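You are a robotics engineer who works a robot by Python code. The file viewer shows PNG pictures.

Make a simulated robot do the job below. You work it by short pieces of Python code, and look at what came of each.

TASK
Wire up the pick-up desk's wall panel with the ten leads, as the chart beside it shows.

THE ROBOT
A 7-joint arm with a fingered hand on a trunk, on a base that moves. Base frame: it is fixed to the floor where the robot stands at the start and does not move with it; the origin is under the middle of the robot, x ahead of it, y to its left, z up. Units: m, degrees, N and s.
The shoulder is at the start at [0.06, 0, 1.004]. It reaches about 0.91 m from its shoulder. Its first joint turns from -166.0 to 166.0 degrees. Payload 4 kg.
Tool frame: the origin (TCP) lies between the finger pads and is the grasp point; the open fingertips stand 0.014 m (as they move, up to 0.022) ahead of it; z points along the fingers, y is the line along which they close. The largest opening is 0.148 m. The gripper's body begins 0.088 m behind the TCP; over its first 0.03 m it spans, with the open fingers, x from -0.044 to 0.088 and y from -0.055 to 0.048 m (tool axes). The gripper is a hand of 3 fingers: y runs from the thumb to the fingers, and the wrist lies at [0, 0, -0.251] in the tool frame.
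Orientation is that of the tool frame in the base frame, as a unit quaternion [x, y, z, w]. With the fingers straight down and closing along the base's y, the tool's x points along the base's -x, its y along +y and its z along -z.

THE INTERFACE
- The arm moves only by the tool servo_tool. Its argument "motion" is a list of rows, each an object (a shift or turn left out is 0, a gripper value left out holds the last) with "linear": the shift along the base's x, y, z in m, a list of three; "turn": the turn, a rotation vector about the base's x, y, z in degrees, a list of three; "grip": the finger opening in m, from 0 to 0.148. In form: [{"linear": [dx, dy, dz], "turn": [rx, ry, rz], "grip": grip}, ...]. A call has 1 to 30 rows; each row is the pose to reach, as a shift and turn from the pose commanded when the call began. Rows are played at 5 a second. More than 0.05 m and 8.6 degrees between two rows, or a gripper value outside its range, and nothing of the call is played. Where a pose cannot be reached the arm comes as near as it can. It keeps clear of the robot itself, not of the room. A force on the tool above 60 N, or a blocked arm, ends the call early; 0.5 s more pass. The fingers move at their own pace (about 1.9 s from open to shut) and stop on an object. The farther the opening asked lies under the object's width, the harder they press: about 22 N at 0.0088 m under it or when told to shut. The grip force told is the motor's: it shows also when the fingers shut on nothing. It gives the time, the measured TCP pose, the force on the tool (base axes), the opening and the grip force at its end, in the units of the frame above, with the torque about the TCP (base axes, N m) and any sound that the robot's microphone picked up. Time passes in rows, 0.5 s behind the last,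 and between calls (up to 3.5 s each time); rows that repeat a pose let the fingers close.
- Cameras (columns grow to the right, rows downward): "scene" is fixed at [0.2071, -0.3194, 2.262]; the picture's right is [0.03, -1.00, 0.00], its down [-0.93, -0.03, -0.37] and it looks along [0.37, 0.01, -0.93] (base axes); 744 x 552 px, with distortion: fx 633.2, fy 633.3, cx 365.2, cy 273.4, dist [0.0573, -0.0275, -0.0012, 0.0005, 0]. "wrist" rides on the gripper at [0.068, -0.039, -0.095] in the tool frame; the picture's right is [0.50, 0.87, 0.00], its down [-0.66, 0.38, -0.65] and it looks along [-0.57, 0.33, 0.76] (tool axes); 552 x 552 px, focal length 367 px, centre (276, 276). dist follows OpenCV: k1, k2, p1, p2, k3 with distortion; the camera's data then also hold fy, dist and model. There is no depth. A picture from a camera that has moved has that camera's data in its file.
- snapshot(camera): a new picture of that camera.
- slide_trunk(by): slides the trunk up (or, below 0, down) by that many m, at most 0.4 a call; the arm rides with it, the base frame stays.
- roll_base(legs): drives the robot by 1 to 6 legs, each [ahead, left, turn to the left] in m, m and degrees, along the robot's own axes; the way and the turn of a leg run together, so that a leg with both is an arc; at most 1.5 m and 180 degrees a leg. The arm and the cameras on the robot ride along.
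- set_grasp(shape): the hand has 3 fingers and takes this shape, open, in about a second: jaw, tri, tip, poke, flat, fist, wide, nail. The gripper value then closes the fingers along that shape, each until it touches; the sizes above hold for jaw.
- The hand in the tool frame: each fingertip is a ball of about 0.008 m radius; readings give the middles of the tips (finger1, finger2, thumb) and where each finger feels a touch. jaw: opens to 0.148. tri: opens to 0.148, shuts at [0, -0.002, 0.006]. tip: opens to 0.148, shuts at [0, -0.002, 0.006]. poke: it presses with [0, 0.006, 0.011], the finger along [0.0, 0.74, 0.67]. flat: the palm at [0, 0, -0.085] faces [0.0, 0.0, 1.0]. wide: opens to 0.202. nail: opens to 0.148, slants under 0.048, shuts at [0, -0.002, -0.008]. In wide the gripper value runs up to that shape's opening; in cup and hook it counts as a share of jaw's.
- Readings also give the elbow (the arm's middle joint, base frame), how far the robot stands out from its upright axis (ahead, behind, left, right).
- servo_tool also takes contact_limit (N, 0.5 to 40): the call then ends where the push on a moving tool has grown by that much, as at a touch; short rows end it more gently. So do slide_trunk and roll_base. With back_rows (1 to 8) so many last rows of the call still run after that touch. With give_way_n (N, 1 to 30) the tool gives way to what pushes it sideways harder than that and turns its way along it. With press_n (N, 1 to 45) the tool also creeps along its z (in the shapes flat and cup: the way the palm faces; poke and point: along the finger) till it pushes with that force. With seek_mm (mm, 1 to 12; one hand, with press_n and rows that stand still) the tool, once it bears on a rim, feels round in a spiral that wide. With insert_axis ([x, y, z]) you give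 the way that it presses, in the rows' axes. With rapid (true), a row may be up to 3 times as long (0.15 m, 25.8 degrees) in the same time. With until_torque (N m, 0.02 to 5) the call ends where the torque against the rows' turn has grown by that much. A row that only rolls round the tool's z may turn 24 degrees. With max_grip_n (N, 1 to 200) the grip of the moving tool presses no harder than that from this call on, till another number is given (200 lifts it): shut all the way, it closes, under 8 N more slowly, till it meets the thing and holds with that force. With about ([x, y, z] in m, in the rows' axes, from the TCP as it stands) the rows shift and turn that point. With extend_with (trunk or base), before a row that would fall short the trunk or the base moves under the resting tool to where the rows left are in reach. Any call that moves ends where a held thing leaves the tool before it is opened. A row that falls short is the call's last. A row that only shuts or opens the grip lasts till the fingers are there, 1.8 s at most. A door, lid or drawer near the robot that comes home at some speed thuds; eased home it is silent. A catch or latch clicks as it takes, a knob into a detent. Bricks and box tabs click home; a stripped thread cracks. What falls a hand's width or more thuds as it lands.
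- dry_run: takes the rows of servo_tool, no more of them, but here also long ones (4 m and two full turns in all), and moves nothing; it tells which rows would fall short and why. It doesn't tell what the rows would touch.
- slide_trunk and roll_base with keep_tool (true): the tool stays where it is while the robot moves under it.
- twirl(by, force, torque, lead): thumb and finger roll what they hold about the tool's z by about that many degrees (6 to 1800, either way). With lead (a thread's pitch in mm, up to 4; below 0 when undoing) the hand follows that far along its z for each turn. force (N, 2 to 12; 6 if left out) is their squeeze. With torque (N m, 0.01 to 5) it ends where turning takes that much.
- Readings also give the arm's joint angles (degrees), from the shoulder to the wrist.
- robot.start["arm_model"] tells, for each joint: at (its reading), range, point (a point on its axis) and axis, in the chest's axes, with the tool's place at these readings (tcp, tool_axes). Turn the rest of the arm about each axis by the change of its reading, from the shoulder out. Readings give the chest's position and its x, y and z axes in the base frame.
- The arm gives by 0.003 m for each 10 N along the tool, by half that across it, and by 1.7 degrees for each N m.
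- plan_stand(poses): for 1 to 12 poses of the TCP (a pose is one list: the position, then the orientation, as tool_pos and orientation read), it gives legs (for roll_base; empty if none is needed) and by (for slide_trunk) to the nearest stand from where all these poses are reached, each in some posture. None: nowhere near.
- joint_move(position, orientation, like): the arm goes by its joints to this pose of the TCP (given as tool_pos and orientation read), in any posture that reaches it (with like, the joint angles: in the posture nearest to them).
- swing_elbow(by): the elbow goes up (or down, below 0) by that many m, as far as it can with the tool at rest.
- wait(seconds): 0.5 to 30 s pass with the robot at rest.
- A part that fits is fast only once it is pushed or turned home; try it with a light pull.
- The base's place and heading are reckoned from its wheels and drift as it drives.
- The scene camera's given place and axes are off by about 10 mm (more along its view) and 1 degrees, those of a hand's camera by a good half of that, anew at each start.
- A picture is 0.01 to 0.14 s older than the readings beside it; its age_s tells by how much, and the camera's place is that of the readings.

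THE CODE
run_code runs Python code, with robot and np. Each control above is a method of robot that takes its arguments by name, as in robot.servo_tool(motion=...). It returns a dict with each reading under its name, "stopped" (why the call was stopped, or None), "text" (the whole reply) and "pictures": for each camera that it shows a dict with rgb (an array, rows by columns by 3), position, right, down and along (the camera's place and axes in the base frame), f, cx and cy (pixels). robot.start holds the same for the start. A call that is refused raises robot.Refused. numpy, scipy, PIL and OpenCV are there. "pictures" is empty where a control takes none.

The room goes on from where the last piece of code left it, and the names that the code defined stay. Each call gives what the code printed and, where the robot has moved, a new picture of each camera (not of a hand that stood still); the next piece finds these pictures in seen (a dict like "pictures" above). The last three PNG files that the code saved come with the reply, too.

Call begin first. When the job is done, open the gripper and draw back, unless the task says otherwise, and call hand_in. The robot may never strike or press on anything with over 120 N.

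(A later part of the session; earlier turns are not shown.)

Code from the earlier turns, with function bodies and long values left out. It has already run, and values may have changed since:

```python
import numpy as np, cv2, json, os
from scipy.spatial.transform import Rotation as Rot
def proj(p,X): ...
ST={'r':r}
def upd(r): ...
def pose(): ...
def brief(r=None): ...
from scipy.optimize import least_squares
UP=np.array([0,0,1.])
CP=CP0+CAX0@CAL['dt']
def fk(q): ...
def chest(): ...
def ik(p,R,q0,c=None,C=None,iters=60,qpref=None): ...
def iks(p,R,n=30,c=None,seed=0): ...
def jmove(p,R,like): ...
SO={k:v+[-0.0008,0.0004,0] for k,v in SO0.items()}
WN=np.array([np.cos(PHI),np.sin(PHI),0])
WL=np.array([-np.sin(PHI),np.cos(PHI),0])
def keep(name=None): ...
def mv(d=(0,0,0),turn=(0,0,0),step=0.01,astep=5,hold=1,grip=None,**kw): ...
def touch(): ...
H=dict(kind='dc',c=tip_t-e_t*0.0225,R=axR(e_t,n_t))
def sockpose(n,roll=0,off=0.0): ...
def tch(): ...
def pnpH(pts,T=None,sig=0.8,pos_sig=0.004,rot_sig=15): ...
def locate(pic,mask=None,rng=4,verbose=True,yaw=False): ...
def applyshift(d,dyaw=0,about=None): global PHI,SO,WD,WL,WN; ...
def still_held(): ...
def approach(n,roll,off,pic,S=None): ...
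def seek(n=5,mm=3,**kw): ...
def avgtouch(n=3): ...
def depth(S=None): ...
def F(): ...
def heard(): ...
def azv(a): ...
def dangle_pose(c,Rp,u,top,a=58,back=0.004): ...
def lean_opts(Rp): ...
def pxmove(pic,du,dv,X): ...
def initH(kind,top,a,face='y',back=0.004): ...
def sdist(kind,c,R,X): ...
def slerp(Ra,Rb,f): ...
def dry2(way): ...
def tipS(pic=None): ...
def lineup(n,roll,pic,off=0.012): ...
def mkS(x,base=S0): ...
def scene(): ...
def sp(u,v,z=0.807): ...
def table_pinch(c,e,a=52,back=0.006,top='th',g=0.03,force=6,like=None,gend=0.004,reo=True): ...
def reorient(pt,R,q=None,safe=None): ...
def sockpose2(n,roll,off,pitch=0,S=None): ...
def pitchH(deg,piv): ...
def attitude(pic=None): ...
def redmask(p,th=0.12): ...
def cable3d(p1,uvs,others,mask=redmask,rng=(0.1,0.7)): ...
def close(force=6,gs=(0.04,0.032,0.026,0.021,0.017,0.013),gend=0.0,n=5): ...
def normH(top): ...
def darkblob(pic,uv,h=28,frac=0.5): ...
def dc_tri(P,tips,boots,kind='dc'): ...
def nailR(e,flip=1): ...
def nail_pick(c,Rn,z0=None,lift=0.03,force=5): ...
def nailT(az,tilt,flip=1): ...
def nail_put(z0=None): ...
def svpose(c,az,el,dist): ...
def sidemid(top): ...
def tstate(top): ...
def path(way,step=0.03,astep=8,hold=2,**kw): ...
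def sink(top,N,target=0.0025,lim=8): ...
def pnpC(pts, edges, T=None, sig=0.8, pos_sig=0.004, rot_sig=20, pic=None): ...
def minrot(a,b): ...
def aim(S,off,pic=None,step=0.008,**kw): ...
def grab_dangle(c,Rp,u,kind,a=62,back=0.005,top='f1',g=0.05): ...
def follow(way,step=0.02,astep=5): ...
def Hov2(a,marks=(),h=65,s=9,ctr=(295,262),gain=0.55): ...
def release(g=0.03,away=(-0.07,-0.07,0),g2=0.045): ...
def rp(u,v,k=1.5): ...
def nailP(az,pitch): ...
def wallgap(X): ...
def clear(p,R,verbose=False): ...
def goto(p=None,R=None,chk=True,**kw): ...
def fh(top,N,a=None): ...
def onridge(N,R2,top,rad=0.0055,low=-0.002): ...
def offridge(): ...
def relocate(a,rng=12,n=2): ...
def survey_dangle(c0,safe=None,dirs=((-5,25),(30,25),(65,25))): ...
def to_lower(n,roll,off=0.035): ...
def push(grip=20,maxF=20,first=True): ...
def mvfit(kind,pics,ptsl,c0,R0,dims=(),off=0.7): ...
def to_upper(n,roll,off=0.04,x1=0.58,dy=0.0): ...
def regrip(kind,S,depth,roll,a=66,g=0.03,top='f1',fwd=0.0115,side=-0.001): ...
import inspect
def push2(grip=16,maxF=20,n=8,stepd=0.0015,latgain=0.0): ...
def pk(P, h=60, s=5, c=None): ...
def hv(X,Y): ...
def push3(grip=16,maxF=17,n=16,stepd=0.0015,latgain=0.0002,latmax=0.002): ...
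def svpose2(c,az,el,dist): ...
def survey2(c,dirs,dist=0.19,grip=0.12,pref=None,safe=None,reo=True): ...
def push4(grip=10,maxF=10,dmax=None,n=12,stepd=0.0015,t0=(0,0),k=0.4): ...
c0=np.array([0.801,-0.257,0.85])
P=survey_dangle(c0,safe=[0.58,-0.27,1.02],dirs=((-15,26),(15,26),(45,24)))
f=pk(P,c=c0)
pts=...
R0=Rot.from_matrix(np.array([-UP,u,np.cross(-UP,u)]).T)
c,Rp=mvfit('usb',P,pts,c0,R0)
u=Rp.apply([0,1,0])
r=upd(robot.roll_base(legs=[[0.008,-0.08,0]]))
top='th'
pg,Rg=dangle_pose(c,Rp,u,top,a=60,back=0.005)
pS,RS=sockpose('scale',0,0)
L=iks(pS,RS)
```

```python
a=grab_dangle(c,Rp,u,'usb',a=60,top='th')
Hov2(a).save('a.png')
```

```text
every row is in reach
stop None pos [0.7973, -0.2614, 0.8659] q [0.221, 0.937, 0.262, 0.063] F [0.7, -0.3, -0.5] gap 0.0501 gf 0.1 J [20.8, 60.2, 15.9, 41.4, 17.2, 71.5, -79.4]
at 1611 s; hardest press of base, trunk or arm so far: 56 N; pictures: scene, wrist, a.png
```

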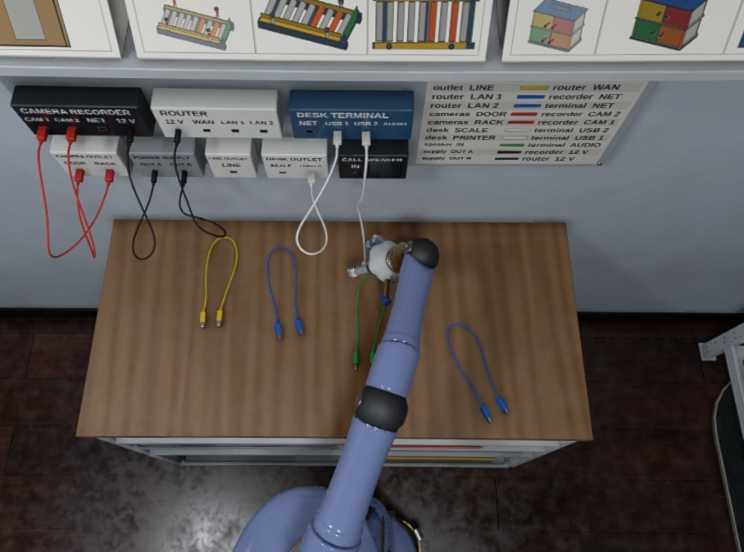

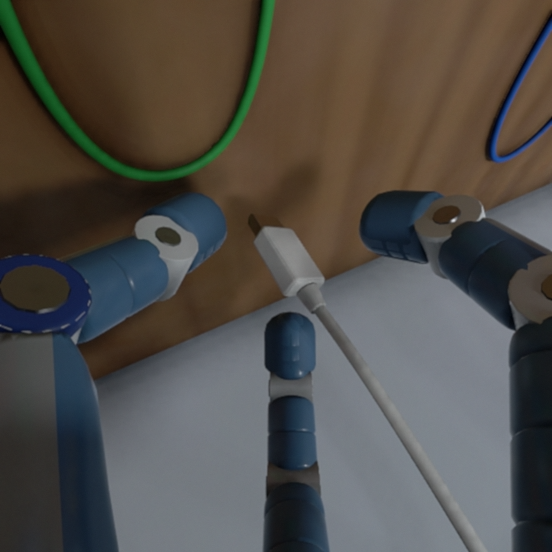

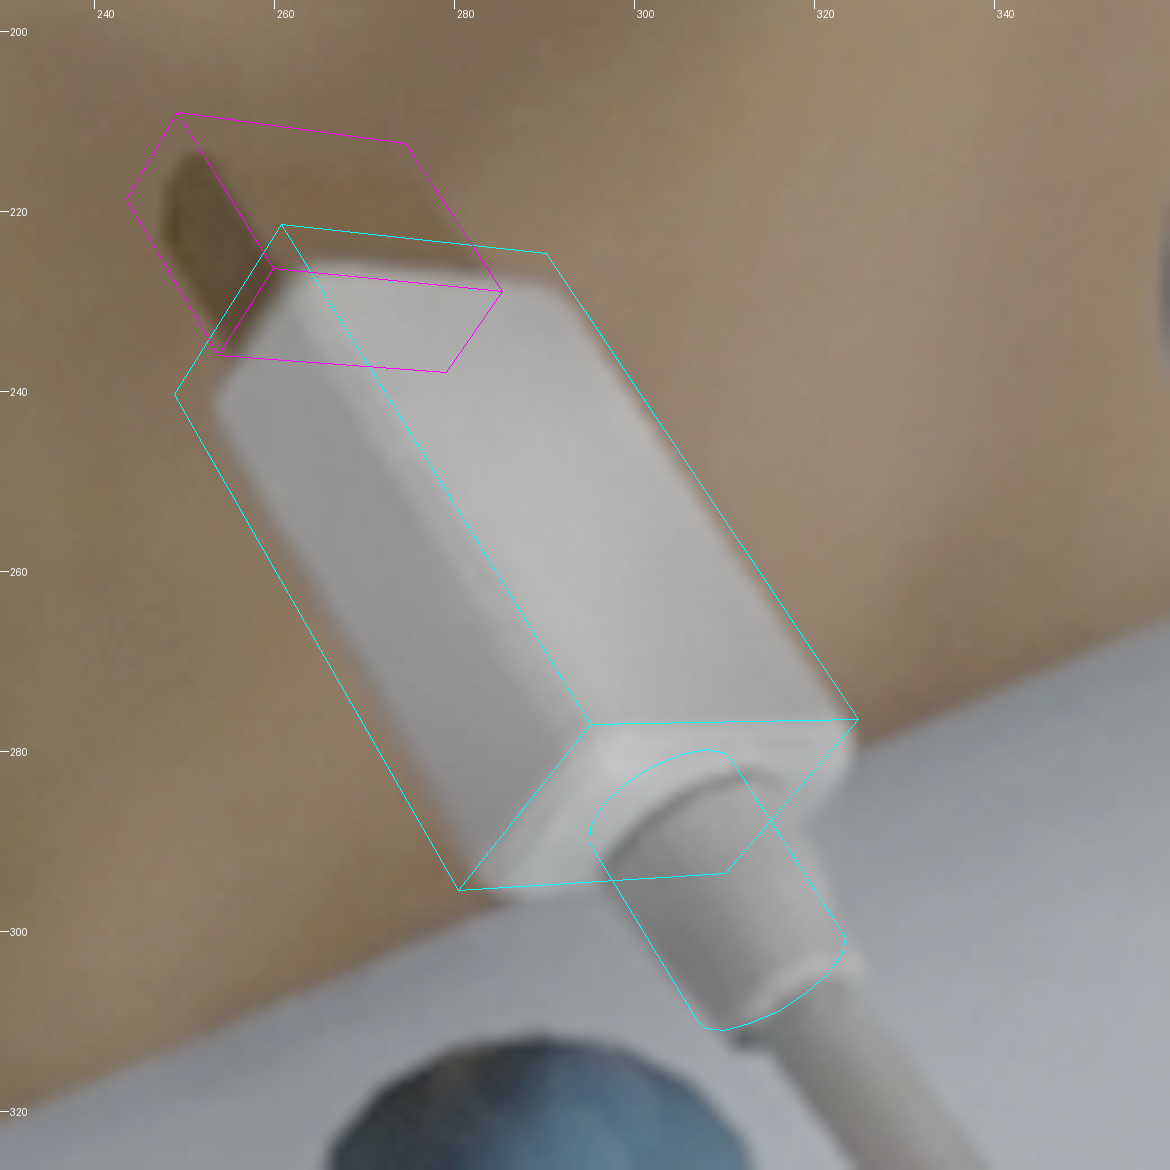

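```python
close(8);initH('usb','th',66);normH('th');a=keep();Hov2(a).save('a.png')
p0,R0=pose();pS,RS=sockpose('scale',0,0.035)
way=[(np.array([0.785,-0.26,0.90]),slerp(R0,RS,0.3)),(np.array([0.775,-0.22,0.94]),slerp(R0,RS,0.65)),(np.array([0.775,-0.13,0.96]),slerp(R0,RS,0.95)),(np.array([0.785,-0.06,1.0]),RS),(pS+[-0.015,0.015,-0.03],RS),(pS,RS),(pS+WN*0.05,RS)]
for p,R in way: print(p.round(3),'wrist',(p+R.apply([0,0,-0.251])).round(2),'cam',(p+R.apply(CP)).round(2),round(clear(p,R),3))
print(dry2(way))
```

```text
tips [[0.0097, 0.0051, 0.0036], [-0.0115, 0.0054, 0.0037], [-0.0003, -0.0118, 0.0046]] touch [[0.0045, 0.0044, 0.0033], [-0.0045, 0.006, 0.004], [-0.0002, -0.0063, 0.0067]] gap 0.0158 gf 8.1 F [0.4, 0.5, 0.1] [0.06, -0.05, -0.1] stop None
z toward cam 0.5252180452476171
[ 0.785 -0.26   0.9  ] wrist [ 0.63 -0.42  1.02] cam [ 0.67 -0.27  0.93] 0.098
[ 0.775 -0.22   0.94 ] wrist [ 0.54 -0.3   0.96] cam [ 0.67 -0.17  0.97] 0.089
[ 0.775 -0.13   0.96 ] wrist [ 0.53 -0.07  0.96] cam [ 0.7  -0.06  1.02] 0.086
[ 0.785 -0.06   1.   ] wrist [0.55 0.02 1.  ] cam [0.72 0.01 1.07] 0.122
[ 0.797 -0.064  1.105] wrist [0.56 0.02 1.11] cam [0.73 0.01 1.17] 0.11
[ 0.812 -0.079  1.135] wrist [0.57 0.   1.14] cam [ 0.74 -0.01  1.2 ] 0.096
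[ 0.862 -0.075  1.135] wrist [0.62 0.01 1.14] cam [ 0.79 -0.    1.2 ] 0.046
every row is in reach
at 1617 s; hardest press of base, trunk or arm so far: 56 N; pictures: scene, wrist, a.png
```

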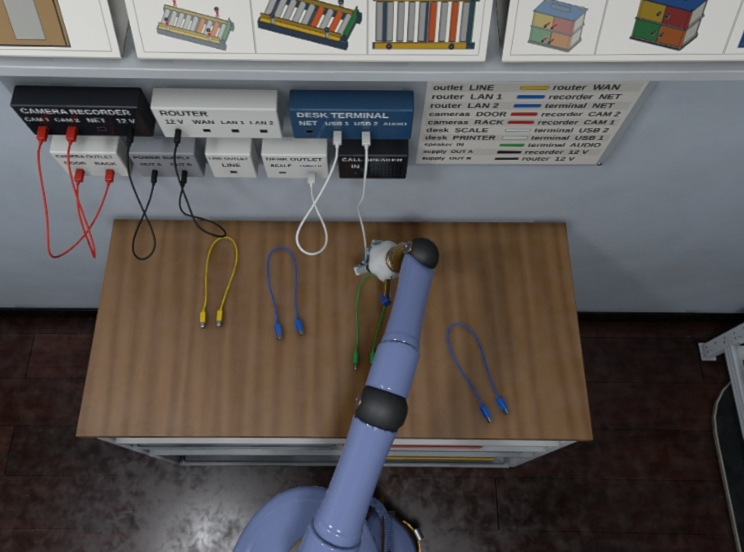

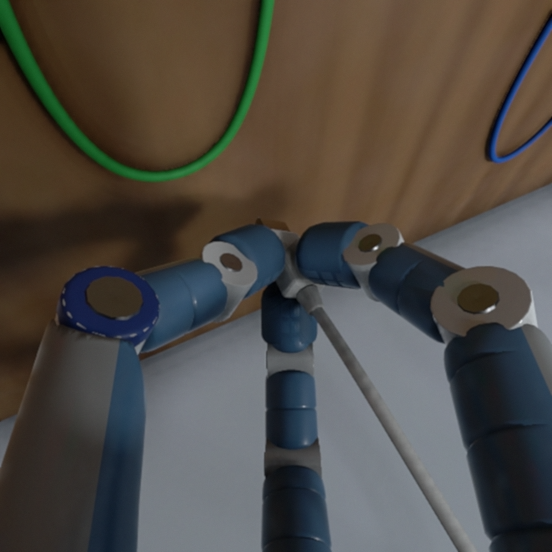

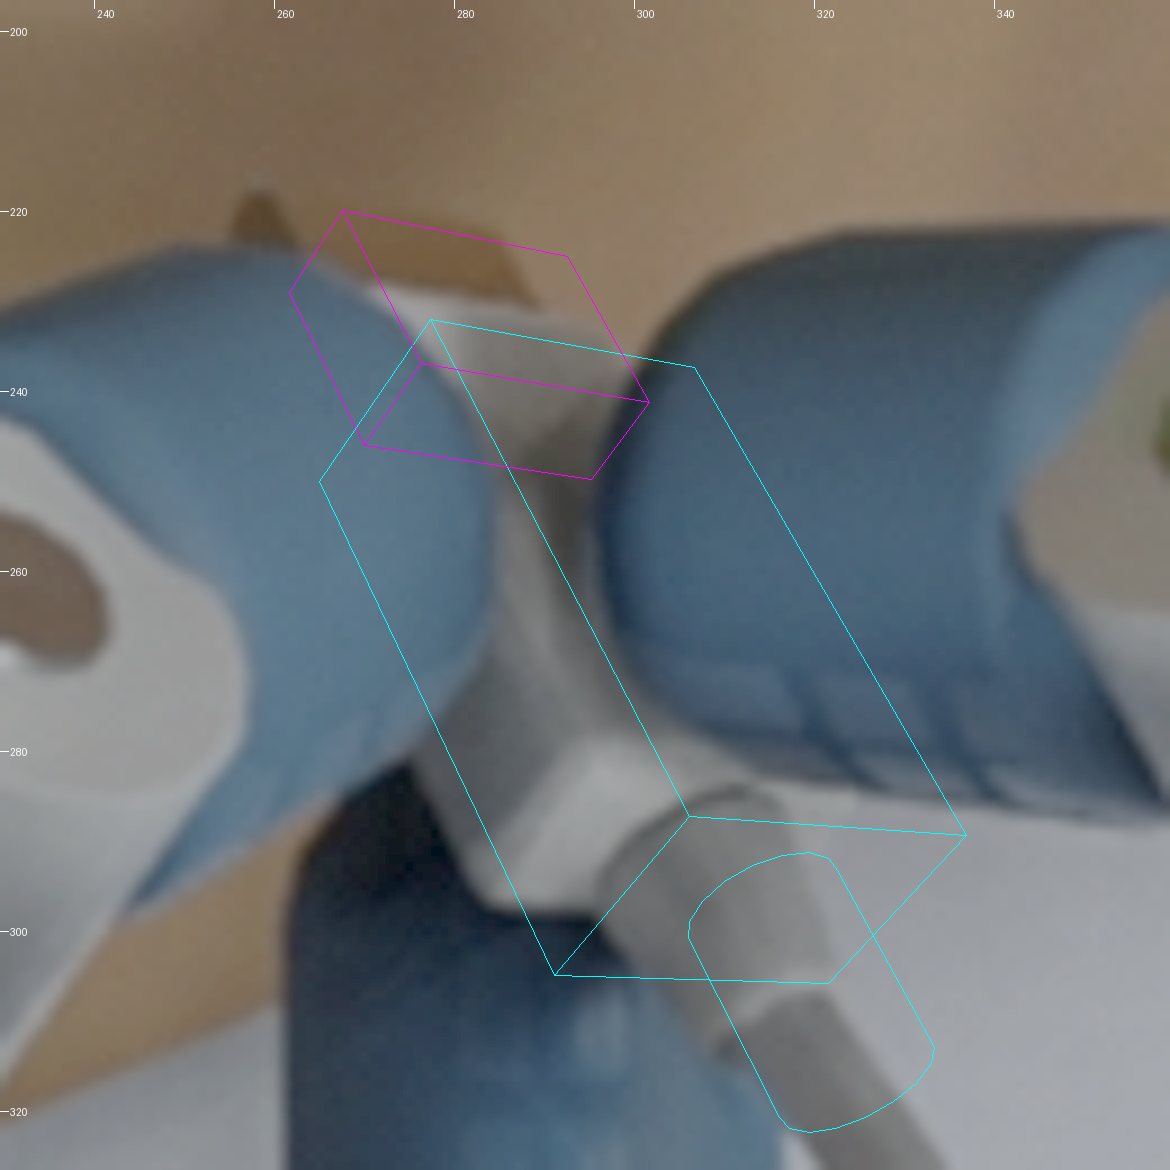

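```python
pnpH({'n++':hv(260,192),'n-+':hv(497,228),'f++':hv(360,284),'r++':hv(590,742),'r+-':hv(485,905),'boot':hv(775,1020)})
pS,RS=sockpose('scale',0,0.035)
way=[(np.array([0.785,-0.26,0.90]),slerp(R0,RS,0.3)),(np.array([0.775,-0.22,0.94]),slerp(R0,RS,0.65)),(np.array([0.775,-0.13,0.96]),slerp(R0,RS,0.95)),(np.array([0.785,-0.065,1.0]),RS),(pS+[-0.015,0.01,-0.03],RS),(pS,RS)]
follow(way);brief();a=keep();Hov2(a,marks=[SO['scale']]).save('a.png')
```

```text
dx [-0.4 -3.3  1.9 -2.1  0.8  0.5] sd [0.3 0.2 0.5 1.6 0.6 0.6] res [ 1.4  0.1  0.3  0.2 -1.9 -0.3  0.8  1.3 -0.4 -0.2  0.1 -1.1 -1.2 -1.9 -0.7]
c [-0.0004  0.      0.0106] e [-0.0147 -0.4138  0.9103] y [-0.0359 -0.9095 -0.4141] contacts [array([-8.5, -1.1,  4.7]), array([-8.4, -2.5, -4.3]), array([-0.9,  7.4,  0.4])]
[[4.2, 4.1, 3.3], [-5.2, 5.3, 4.1], [-0.7, -5.8, 7.2]] 7.9 0.0149 [ 0.2 -0.6  0.2]
[[4.1, 4.7, 3.6], [-5.4, 6.3, 3.3], [0.3, -5.4, 5.5]] 8.3 0.0149 [-0.6  0.4  0.2]
goto err 0.0733 36.9 [21.7, 37.3, 20.5, 116.9, 163.8, 59.2, -124.3]
Traceback (most recent call last):
  File "code247", line 4, in <module>
    follow(way);brief();a=keep();Hov2(a,marks=[SO['scale']]).save('a.png')
    ~~~~~~^^^^^
  File "code167", line 3, in follow
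    goto(p,R,step=step,astep=astep,hold=1);print([np.round(t*1000,1).tolist() for t in tch()],ST['r']['gripper_force'],ST['r']['finger_gap'],F())
    ~~~~^^^^^^^^^^^^^^^^^^^^^^^^^^^^^^^^^^
  File "code178", line 22, in goto
    return _goto0(p,R,**kw)
  File "code60", line 20, in goto
    if not soft and (e>0.015 or ea>4): raise RuntimeError('fell short')
                                       ^^^^^^^^^^^^^^^^^^^^^^^^^^^^^^^^
RuntimeError: fell short
at 1623 s; hardest press of base, trunk or arm so far: 56 N; pictures: scene, wrist
```

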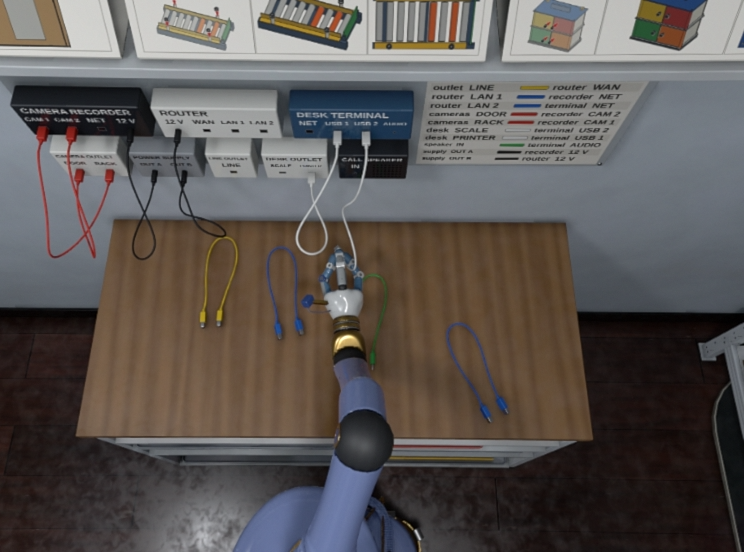

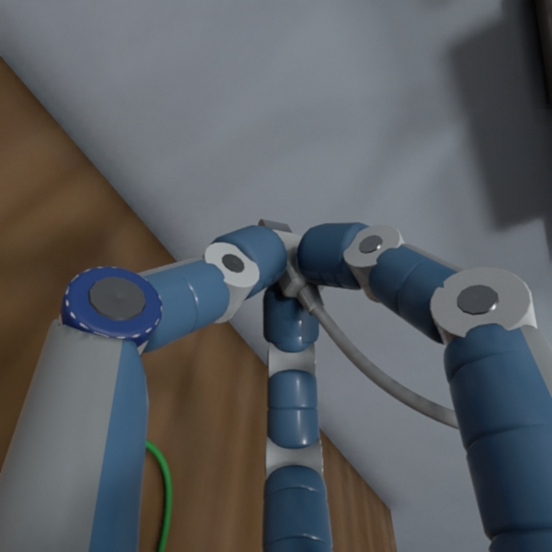

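```python
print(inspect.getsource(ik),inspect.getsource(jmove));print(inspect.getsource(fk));touch()
```

```text
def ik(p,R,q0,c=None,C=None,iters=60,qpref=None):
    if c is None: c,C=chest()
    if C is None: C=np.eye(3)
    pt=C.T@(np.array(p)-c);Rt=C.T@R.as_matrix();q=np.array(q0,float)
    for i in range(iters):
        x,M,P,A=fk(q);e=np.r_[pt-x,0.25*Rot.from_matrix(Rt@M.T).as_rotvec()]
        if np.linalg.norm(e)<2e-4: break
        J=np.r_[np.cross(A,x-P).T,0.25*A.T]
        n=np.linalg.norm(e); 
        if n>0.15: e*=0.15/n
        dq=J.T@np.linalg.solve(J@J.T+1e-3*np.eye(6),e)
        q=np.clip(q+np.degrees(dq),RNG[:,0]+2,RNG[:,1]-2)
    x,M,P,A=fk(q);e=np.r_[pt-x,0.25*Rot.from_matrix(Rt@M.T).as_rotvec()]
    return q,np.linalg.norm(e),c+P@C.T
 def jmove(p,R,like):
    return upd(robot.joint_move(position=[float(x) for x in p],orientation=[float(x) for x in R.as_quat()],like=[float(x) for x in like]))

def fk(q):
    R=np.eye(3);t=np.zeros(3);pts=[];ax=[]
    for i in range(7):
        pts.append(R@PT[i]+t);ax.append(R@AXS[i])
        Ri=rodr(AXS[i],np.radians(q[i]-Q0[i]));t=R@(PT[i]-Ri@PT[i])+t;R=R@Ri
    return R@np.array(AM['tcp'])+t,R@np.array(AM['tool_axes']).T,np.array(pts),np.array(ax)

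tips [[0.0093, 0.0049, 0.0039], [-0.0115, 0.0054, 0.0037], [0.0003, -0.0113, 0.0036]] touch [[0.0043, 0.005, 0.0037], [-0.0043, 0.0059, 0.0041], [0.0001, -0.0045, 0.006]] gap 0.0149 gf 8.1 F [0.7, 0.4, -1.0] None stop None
at 1623 s; hardest press of base, trunk or arm so far: 56 N; pictures: none, as the robot has not moved
```

```python
def fkw(q):
    c,C=chest();x,M,P,A=fk(q);return c+C@x,Rot.from_matrix(C@M),c+P@C.T
def holdq(p,q,j567,j3=None):
    q=np.array(q,float);q[4:]=j567
    if j3 is not None: q[2]=j3
    def f(x):
        qq=q.copy();qq[[0,1,3]]=x;return fkw(qq)[0]-p
    s=least_squares(f,q[[0,1,3]]);q[[0,1,3]]=s.x;return q
q=np.array(ST['r']['joint angles']);p0,R0=pose();print(p0,fkw(q)[0])
Q=[]
for p,j in (((0.775,-0.215,0.945),(155,35,-115)),((0.775,-0.225,0.94),(150,8,-110)),((0.775,-0.225,0.94),(110,0,-70)),((0.775,-0.225,0.94),(70,-4,-30)),((0.775,-0.22,0.94),(45,-25,0)),((0.775,-0.19,0.95),(40,-55,20))):
    q=holdq(np.array(p),q,j);x,R,P=fkw(q);Q.append(q.copy());print(q.round(0),x.round(3),'wrist',P[5].round(2),'cam',(x+R.apply(CP)).round(2),'e',(R*H['R']).apply([1,0,0]).round(2),'y',(R*H['R']).apply([0,1,0]).round(2))
qq,e_,_=ik(way[2][0],way[2][1],Q[-1]);print(qq,e_)
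```

```text
[ 0.7755 -0.2014  0.9435] [ 0.7758 -0.2005  0.9452]
[  24.   30.   20.  114.  155.   35. -115.] [ 0.775 -0.215  0.945] wrist [ 0.54 -0.27  1.01] cam [ 0.68 -0.16  1.  ] e [ 0.71  0.53 -0.47] y [-0.7   0.61 -0.37]
[  22.   26.   20.  106.  150.    8. -110.] [ 0.775 -0.225  0.94 ] wrist [ 0.57 -0.26  1.07] cam [ 0.7  -0.16  1.01] e [ 0.57  0.42 -0.71] y [-0.76  0.59 -0.26]
[ 20.  26.  20. 103. 110.   0. -70.] [ 0.775 -0.225  0.94 ] wrist [ 0.58 -0.25  1.09] cam [ 0.71 -0.16  1.01] e [ 0.53  0.38 -0.76] y [-0.77  0.6  -0.23]
[ 19.  26.  20. 103.  70.  -4. -30.] [ 0.775 -0.225  0.94 ] wrist [ 0.57 -0.24  1.09] cam [ 0.71 -0.15  1.01] e [ 0.54  0.33 -0.77] y [-0.75  0.61 -0.27]
[ 13.  27.  20. 109.  45. -25.   0.] [ 0.775 -0.22   0.94 ] wrist [ 0.55 -0.19  1.06] cam [ 0.71 -0.13  0.99] e [ 0.7   0.18 -0.69] y [-0.6   0.69 -0.42]
[  4.  33.  20. 112.  40. -55.  20.] [ 0.775 -0.19   0.95 ] wrist [ 0.54 -0.12  1.  ] cam [ 0.72 -0.09  0.99] e [ 0.9   0.08 -0.43] y [-0.31  0.81 -0.5 ]
[  2.9283  41.7344  28.5886 109.5966  34.3714 -74.5336  53.3501] 4.609525801740579e-05
at 1623 s; hardest press of base, trunk or arm so far: 56 N; pictures: none, as the robot has not moved
```

```python
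for q in Q:
    x,R,P=fkw(q)
    try: r=jmove(x,R,q)
    except robot.Refused as ex: print('refused',ex);break
    print(r['joint angles'],r['tool_pos'],r['stopped'],len(tch()),F())
    if np.abs(np.array(r['joint angles'])-q).max()>45 or len(tch())<3: break
```

```text
[21.5, 29.0, 17.4, 113.9, 155.0, 35.5, -113.1] [0.7742, -0.2142, 0.9446] None 3 [0.3 0.2 0. ]
[20.4, 25.9, 18.4, 105.9, 145.1, 8.5, -104.5] [0.7751, -0.2261, 0.9367] None 3 [0.8 0.9 0.7]
[19.0, 25.8, 18.5, 103.1, 118.4, 1.3, -77.8] [0.775, -0.226, 0.9366] None 3 [-0.4 -0.2 -0.6]
[18.5, 25.6, 19.9, 103.5, 68.3, -4.0, -28.1] [0.7749, -0.2262, 0.9372] None 3 [0.6 0.1 0.5]
[14.6, 26.8, 22.2, 109.4, 44.8, -25.7, -0.5] [0.7744, -0.2211, 0.9385] None 3 [ 0.5 -0.   0.2]
[5.1, 33.2, 21.7, 112.3, 39.9, -55.5, 19.5] [0.7749, -0.1914, 0.9488] None 3 [0.3 0.3 1. ]
at 1630 s; hardest press of base, trunk or arm so far: 56 N; pictures: scene, wrist
```

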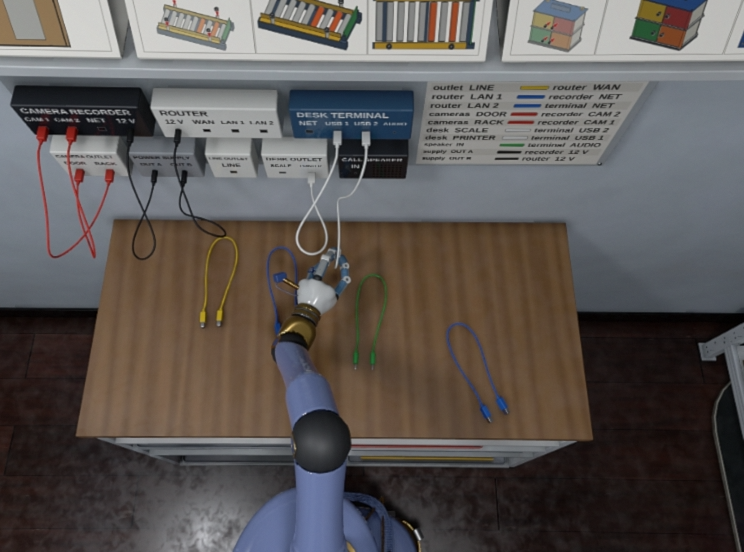

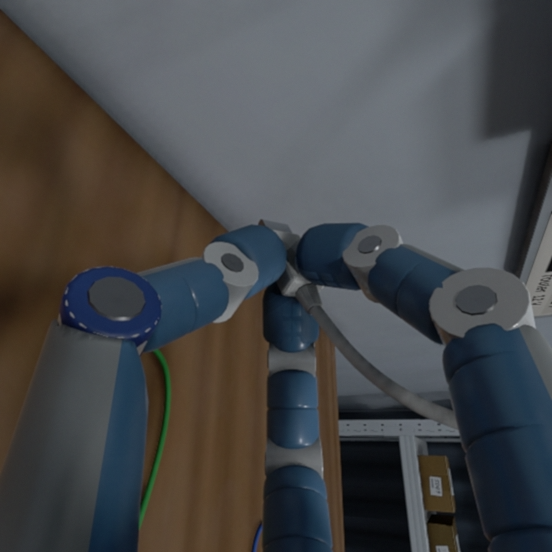

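```python
print(dry2(way[2:]));follow(way[2:]);brief();a=keep();Hov2(a,marks=[SO['scale']]).save('a.png')
```

```text
every row is in reach
[[3.7, 4.3, 4.1], [-4.4, 6.2, 3.5], [-0.1, -5.0, 6.2]] 7.7 0.0147 [-0.3 -1.  -0.1]
[[4.3, 4.9, 4.0], [-4.9, 5.8, 4.0], [0.0, -4.5, 5.9]] 7.9 0.0147 [0.9 0.2 0. ]
[[3.9, 5.4, 3.8], [-4.1, 5.4, 3.8], [-0.3, -5.3, 6.2]] 7.7 0.0147 [-0.3 -0.2 -0.3]
[[3.9, 4.5, 3.7], [-5.5, 6.1, 3.8], [0.7, -4.7, 6.2]] 7.7 0.0147 [-0.1  0.2  0.6]
stop None pos [0.8089, -0.0821, 1.1361] q [0.695, -0.133, 0.699, 0.108] F [-0.1, 0.2, 0.6] gap 0.0147 gf 7.7 J [-1.4, 33.9, 35.4, 85.2, 57.8, -64.0, 27.3]
at 1636 s; hardest press of base, trunk or arm so far: 56 N; pictures: scene, wrist, a.png
```

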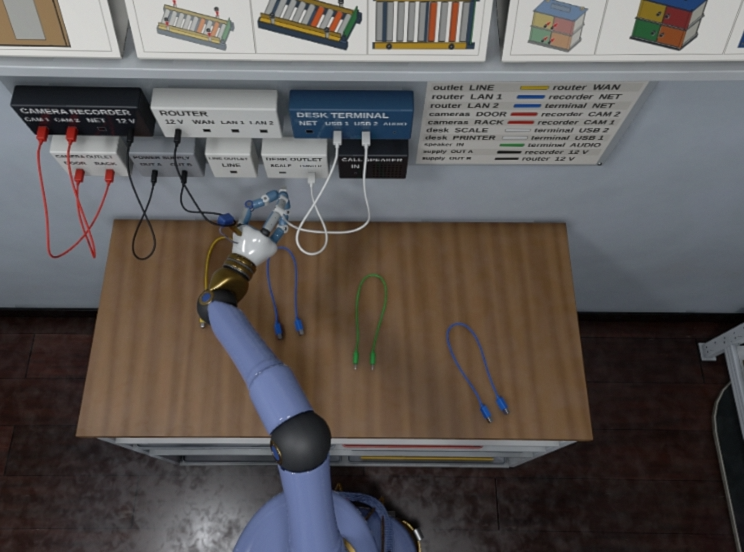

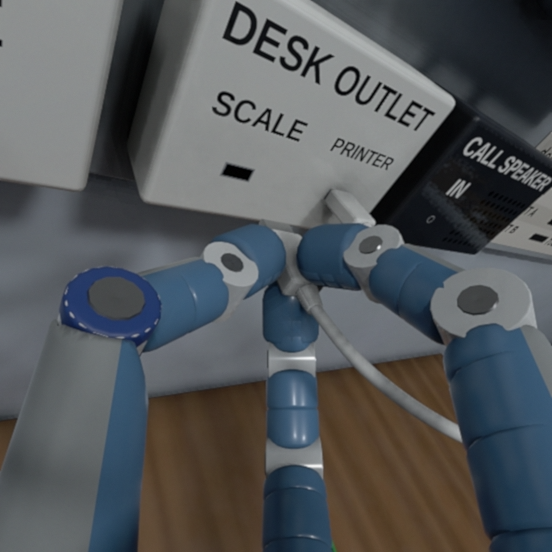

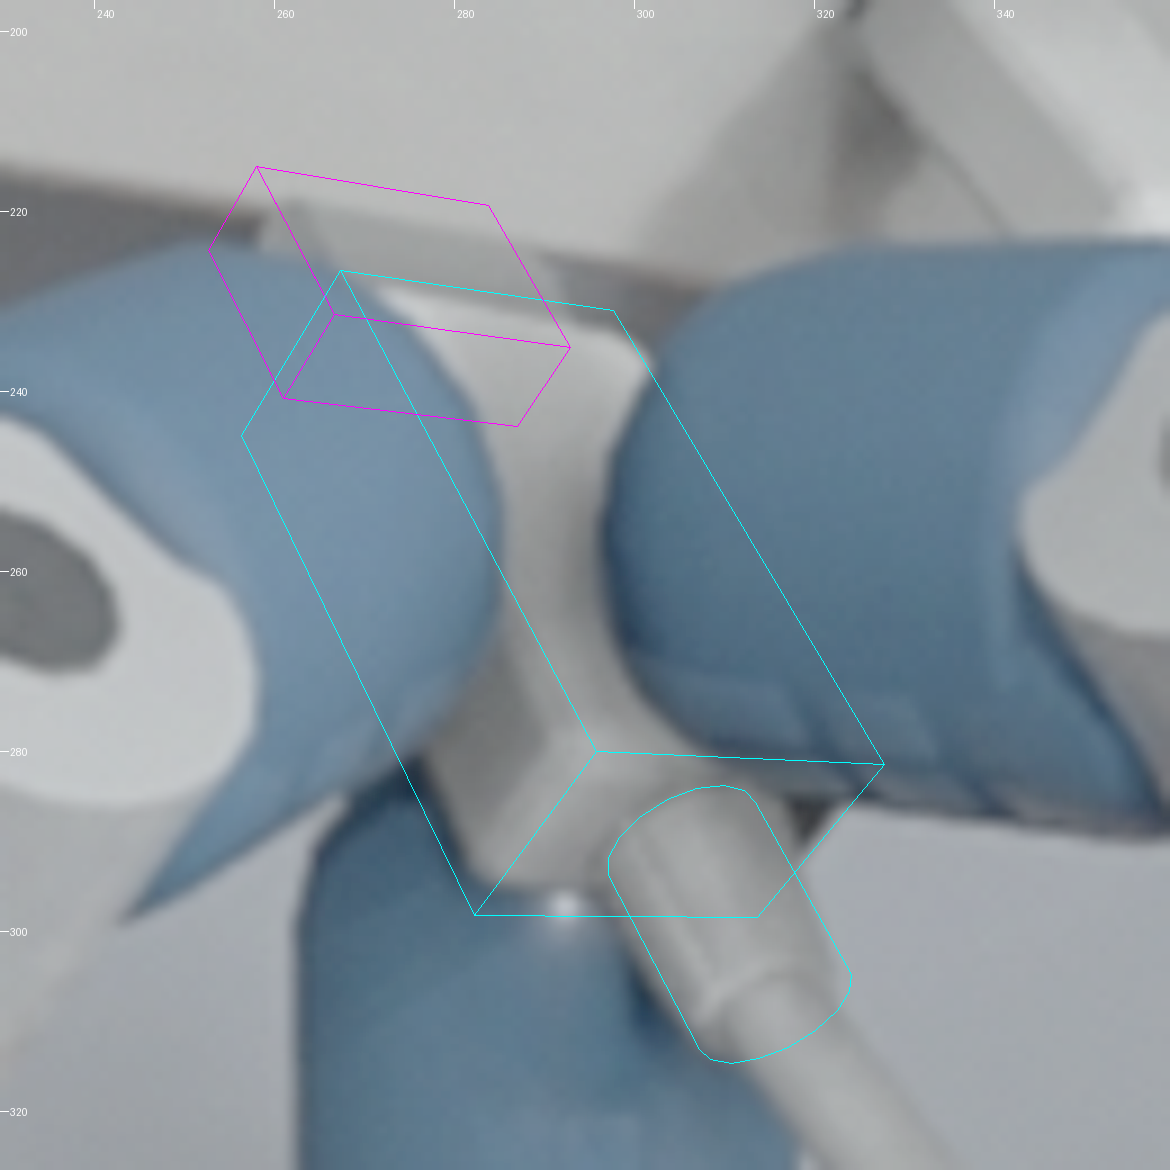

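```python
pnpH({'n++':hv(293,198),'n-+':hv(530,243),'f++':hv(372,284),'f-+':hv(622,330),'r++':hv(580,735),'r+-':hv(482,880),'boot':hv(768,1000)})
relocate(a,12)
S=darkblob(a,(237,172));print(S-SO['scale'])
approach('scale',0,0.010,a,S);a=keep();S=darkblob(a,proj(a,S),h=20);ST['S']=S;print(tipS(a));Hov2(a,marks=[S]).save('a.png');brief()
```

```text
dx [-0.8  1.   1.7 -0.6  0.8 -2.9] sd [0.3 0.2 0.5 1.4 0.5 0.5] res [ 0.6  0.2 -0.4 -0.1 -1.  -0.1  0.9 -0.2  1.1 -0.2 -0.3  0.9 -0.5 -0.6 -0.9 -1.4 -0.4]
c [-0.0012  0.0011  0.0123] e [-0.0257 -0.3664  0.9301] y [-0.0483 -0.9289 -0.3672] contacts [array([-9.4, -0.3,  4.9]), array([-9.7, -1.3, -4.6]), array([-3.6,  7.5,  2.2])]
locate n,t,z [-1.44  1.62 -1.01  0.11] ncc 0.85 px 17364
locate n,t,z [-0.43  0.35  0.06  0.06] ncc 0.85 px 16960
blob px 324 size 13.1 5.7
[ 0.     -0.0004 -0.    ]
move [20.9  4.5  0.1] [ 1.  -0.7  3.1]
blob px 337 size 13.1 5.7
[-10.7381  -0.1619  -0.6333]
stop None pos [0.8294, -0.0787, 1.1356] q [0.695, -0.12, 0.704, 0.084] F [1.2, 0.3, 0.0] gap 0.0147 gf 8.1 J [-0.7, 35.9, 35.2, 82.4, 55.1, -59.8, 28.4]
at 1637 s; hardest press of base, trunk or arm so far: 56 N; pictures: scene, wrist, a.png
```

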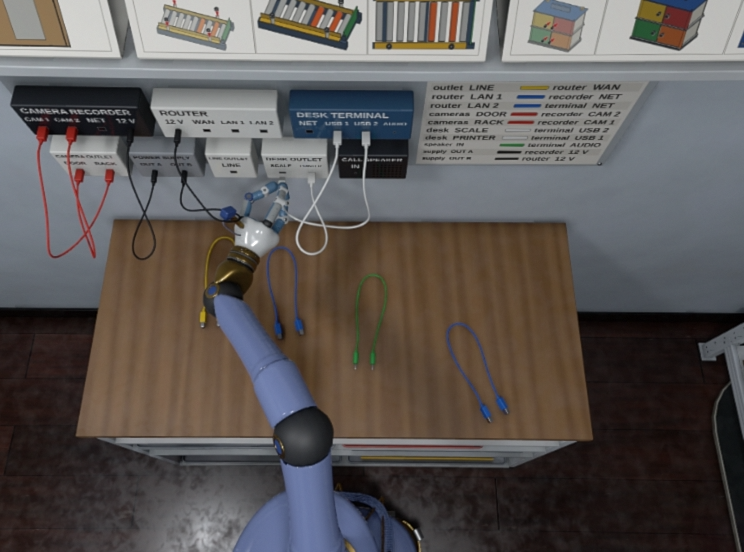

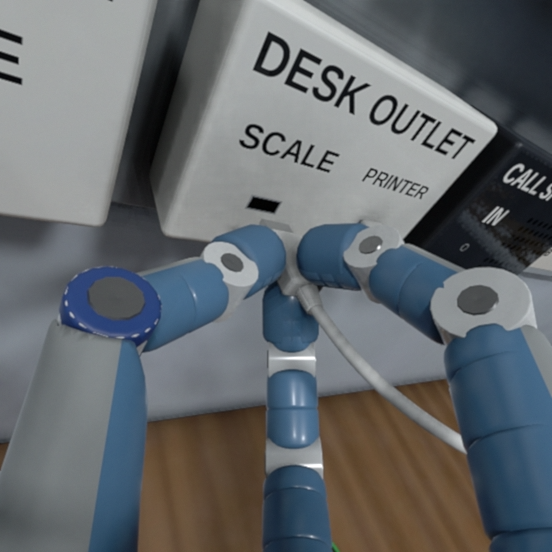

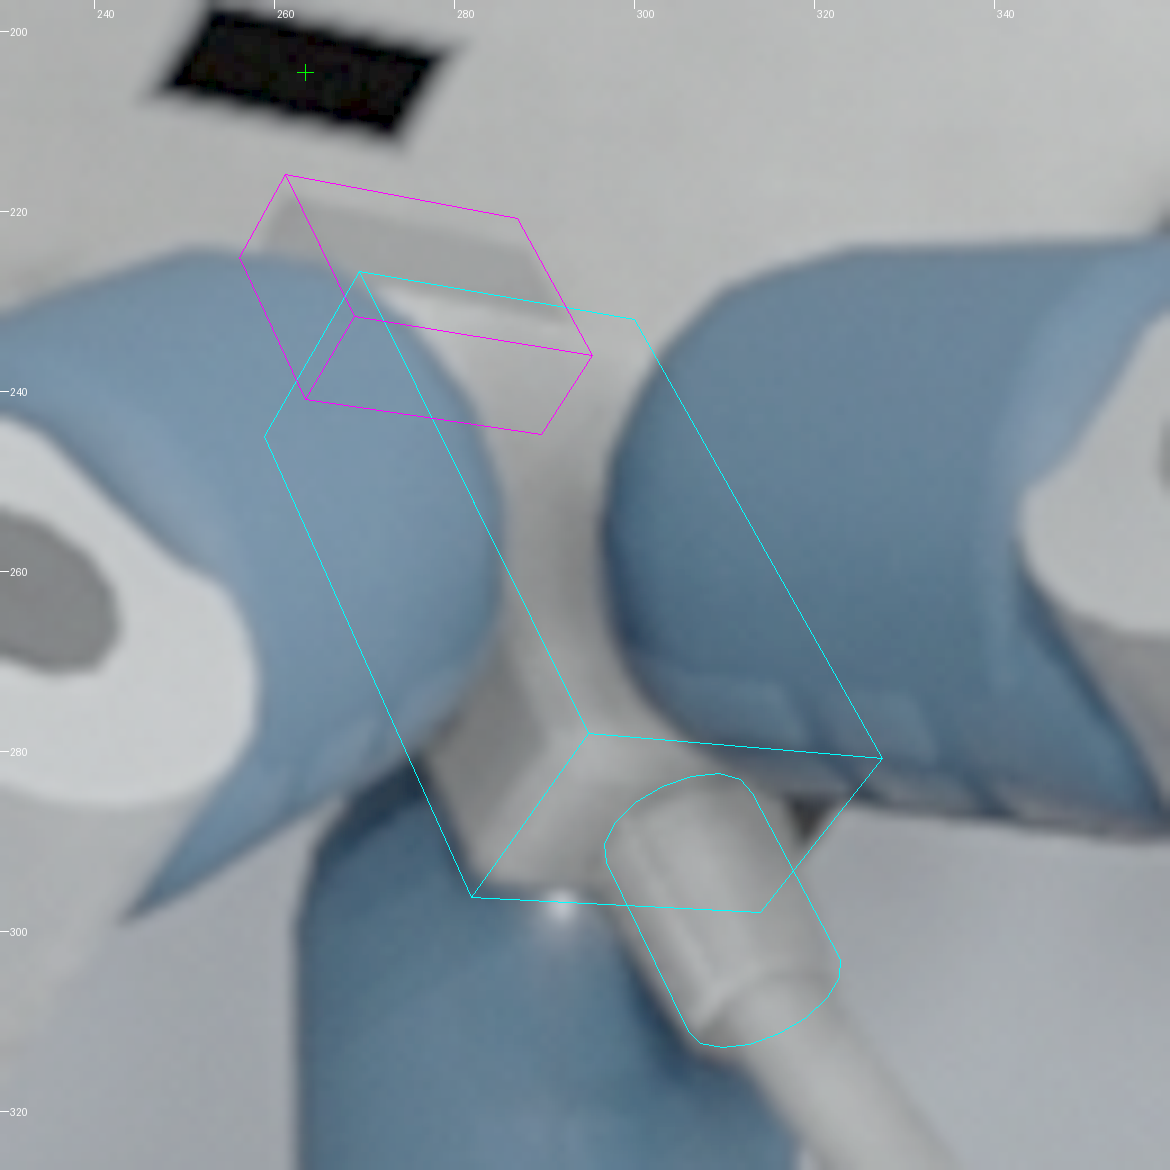

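```python
def goin(S,t0=(0,0)):
    d=tipS();mv(-(WL*(d[1]-t0[0])+UP*(d[2]-t0[1]))/1000+WN*(-0.003-d[0]/1000),step=0.004,hold=2);d=tipS();print(d.round(1))
    if np.abs(d[1:]-t0).max()>0.45: mv(-(WL*(d[1]-t0[0])+UP*(d[2]-t0[1]))/1000*0.8,hold=2);print(tipS().round(1))
    r=mv(WN*0.011,step=0.001,contact_limit=3);b=keep();print('touch',tipS(b).round(1),F(),(r['stopped'] or '')[:30]);return b
b=goin(S);Hov2(b,marks=[S]).save('a.png')
```

```text
[-2.4 -1.1  0.1]
[-2.4  1.   0.9]
touch [ 1.9  1.8 -0.5] [-0.9  0.7  0.5] stopped in row 7: the force on
at 1641 s; hardest press of base, trunk or arm so far: 56 N; pictures: scene, wrist, a.png
```

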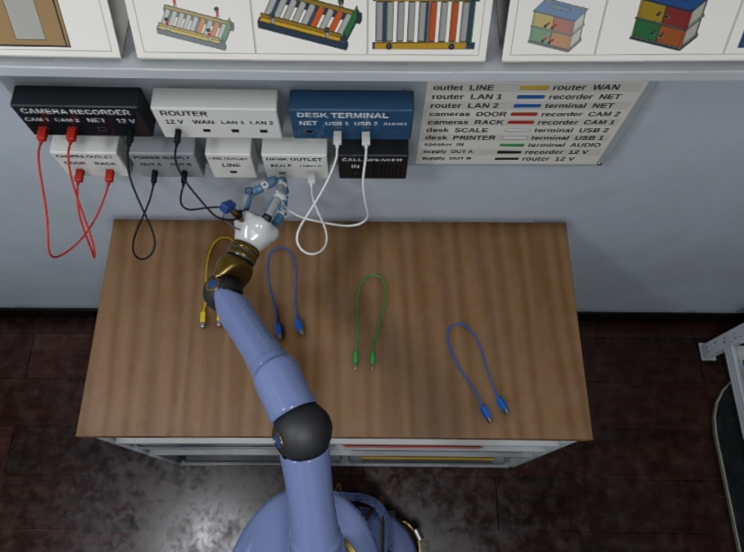

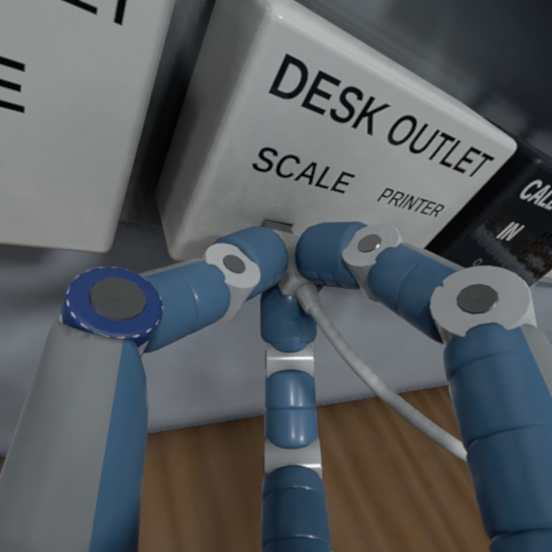

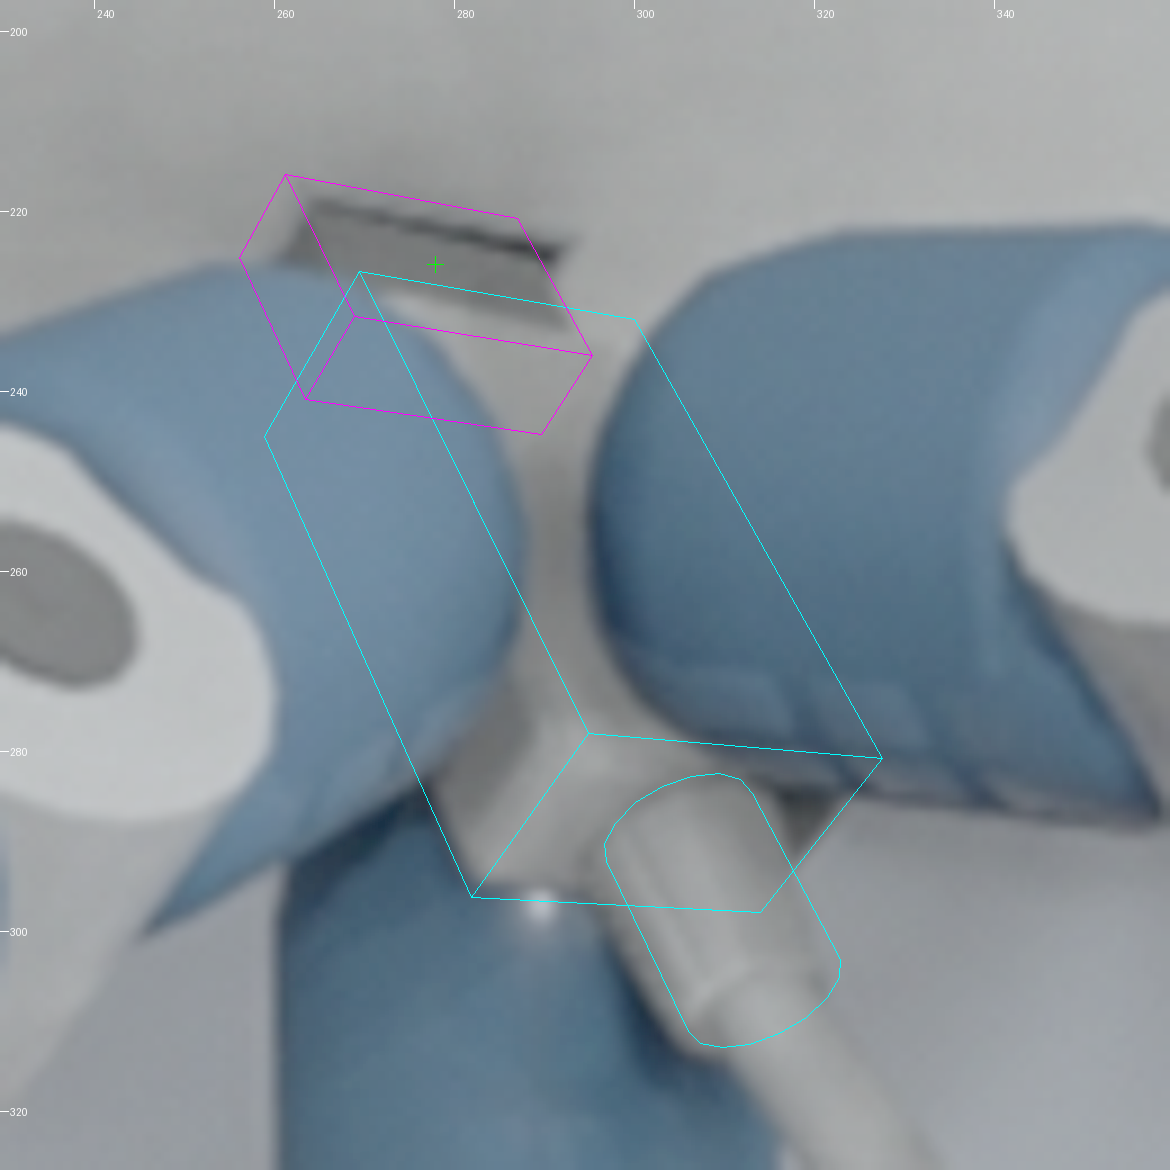

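```python
ok,b=push4(grip=15,maxF=16,t0=(0.8,0),n=12)
Hov2(b,marks=[S]).save('a.png')
```

```text
start [ 2.   1.5 -0.7] [-0.8 -0.2 -0. ]
0 [ 2.7 -0.1  0.3] [-2.7  0.2 -0.1] 14.9 []  [[3.6, 4.0, 3.2], [-6.0, 4.4, 3.7], [-0.5, -4.6, 5.0]]
1 [3.2 1.6 0.8] [-6.  -0.2 -1.6] 14.5 []  [[3.8, 3.5, 2.7], [-5.8, 5.9, 5.5], [0.6, -4.0, 5.2]]
2 [5.  1.4 1.9] [-6.5  0.3 -1.2] 15.4 []  [[4.2, 5.3, 2.7], [-5.3, 5.8, 5.6], [-0.6, -3.9, 4.2]]
3 [4.9 1.3 1.7] [-8.2  1.5 -0.3] 15.3 []  [[3.3, 4.7, 3.1], [-4.3, 5.0, 5.2], [0.4, -4.0, 3.6]]
4 [5.9 0.8 1.9] [-9.5  0.2 -0.5] 15.0 []  [[4.1, 5.2, 2.7], [-4.2, 5.6, 4.9], [0.0, -3.7, 3.9]]
5 [7.3 1.7 0.1] [-10.9  -0.9   0.8] 14.9 []  [[4.2, 5.0, 3.4], [-4.7, 6.4, 3.8], [-0.2, -3.8, 3.8]]
6 [ 9.   1.6 -0. ] [-9.3  0.6 -0.3] 14.9 []  [[3.4, 6.2, 3.5], [-5.8, 5.1, 3.3], [0.3, -3.3, 3.2]]
7 [10.7  1.3  0.2] [-9.2  1.  -0.6] 15.4 ['heard: snap']  [[2.5, 6.1, 2.7], [-6.3, 5.4, 4.2], [-0.3, -2.5, 5.2]]
seated [10.9  0.8 -0.8] [-3.8  1.9  0.4]
at 1647 s; hardest press of base, trunk or arm so far: 56 N; pictures: scene, wrist, a.png
```

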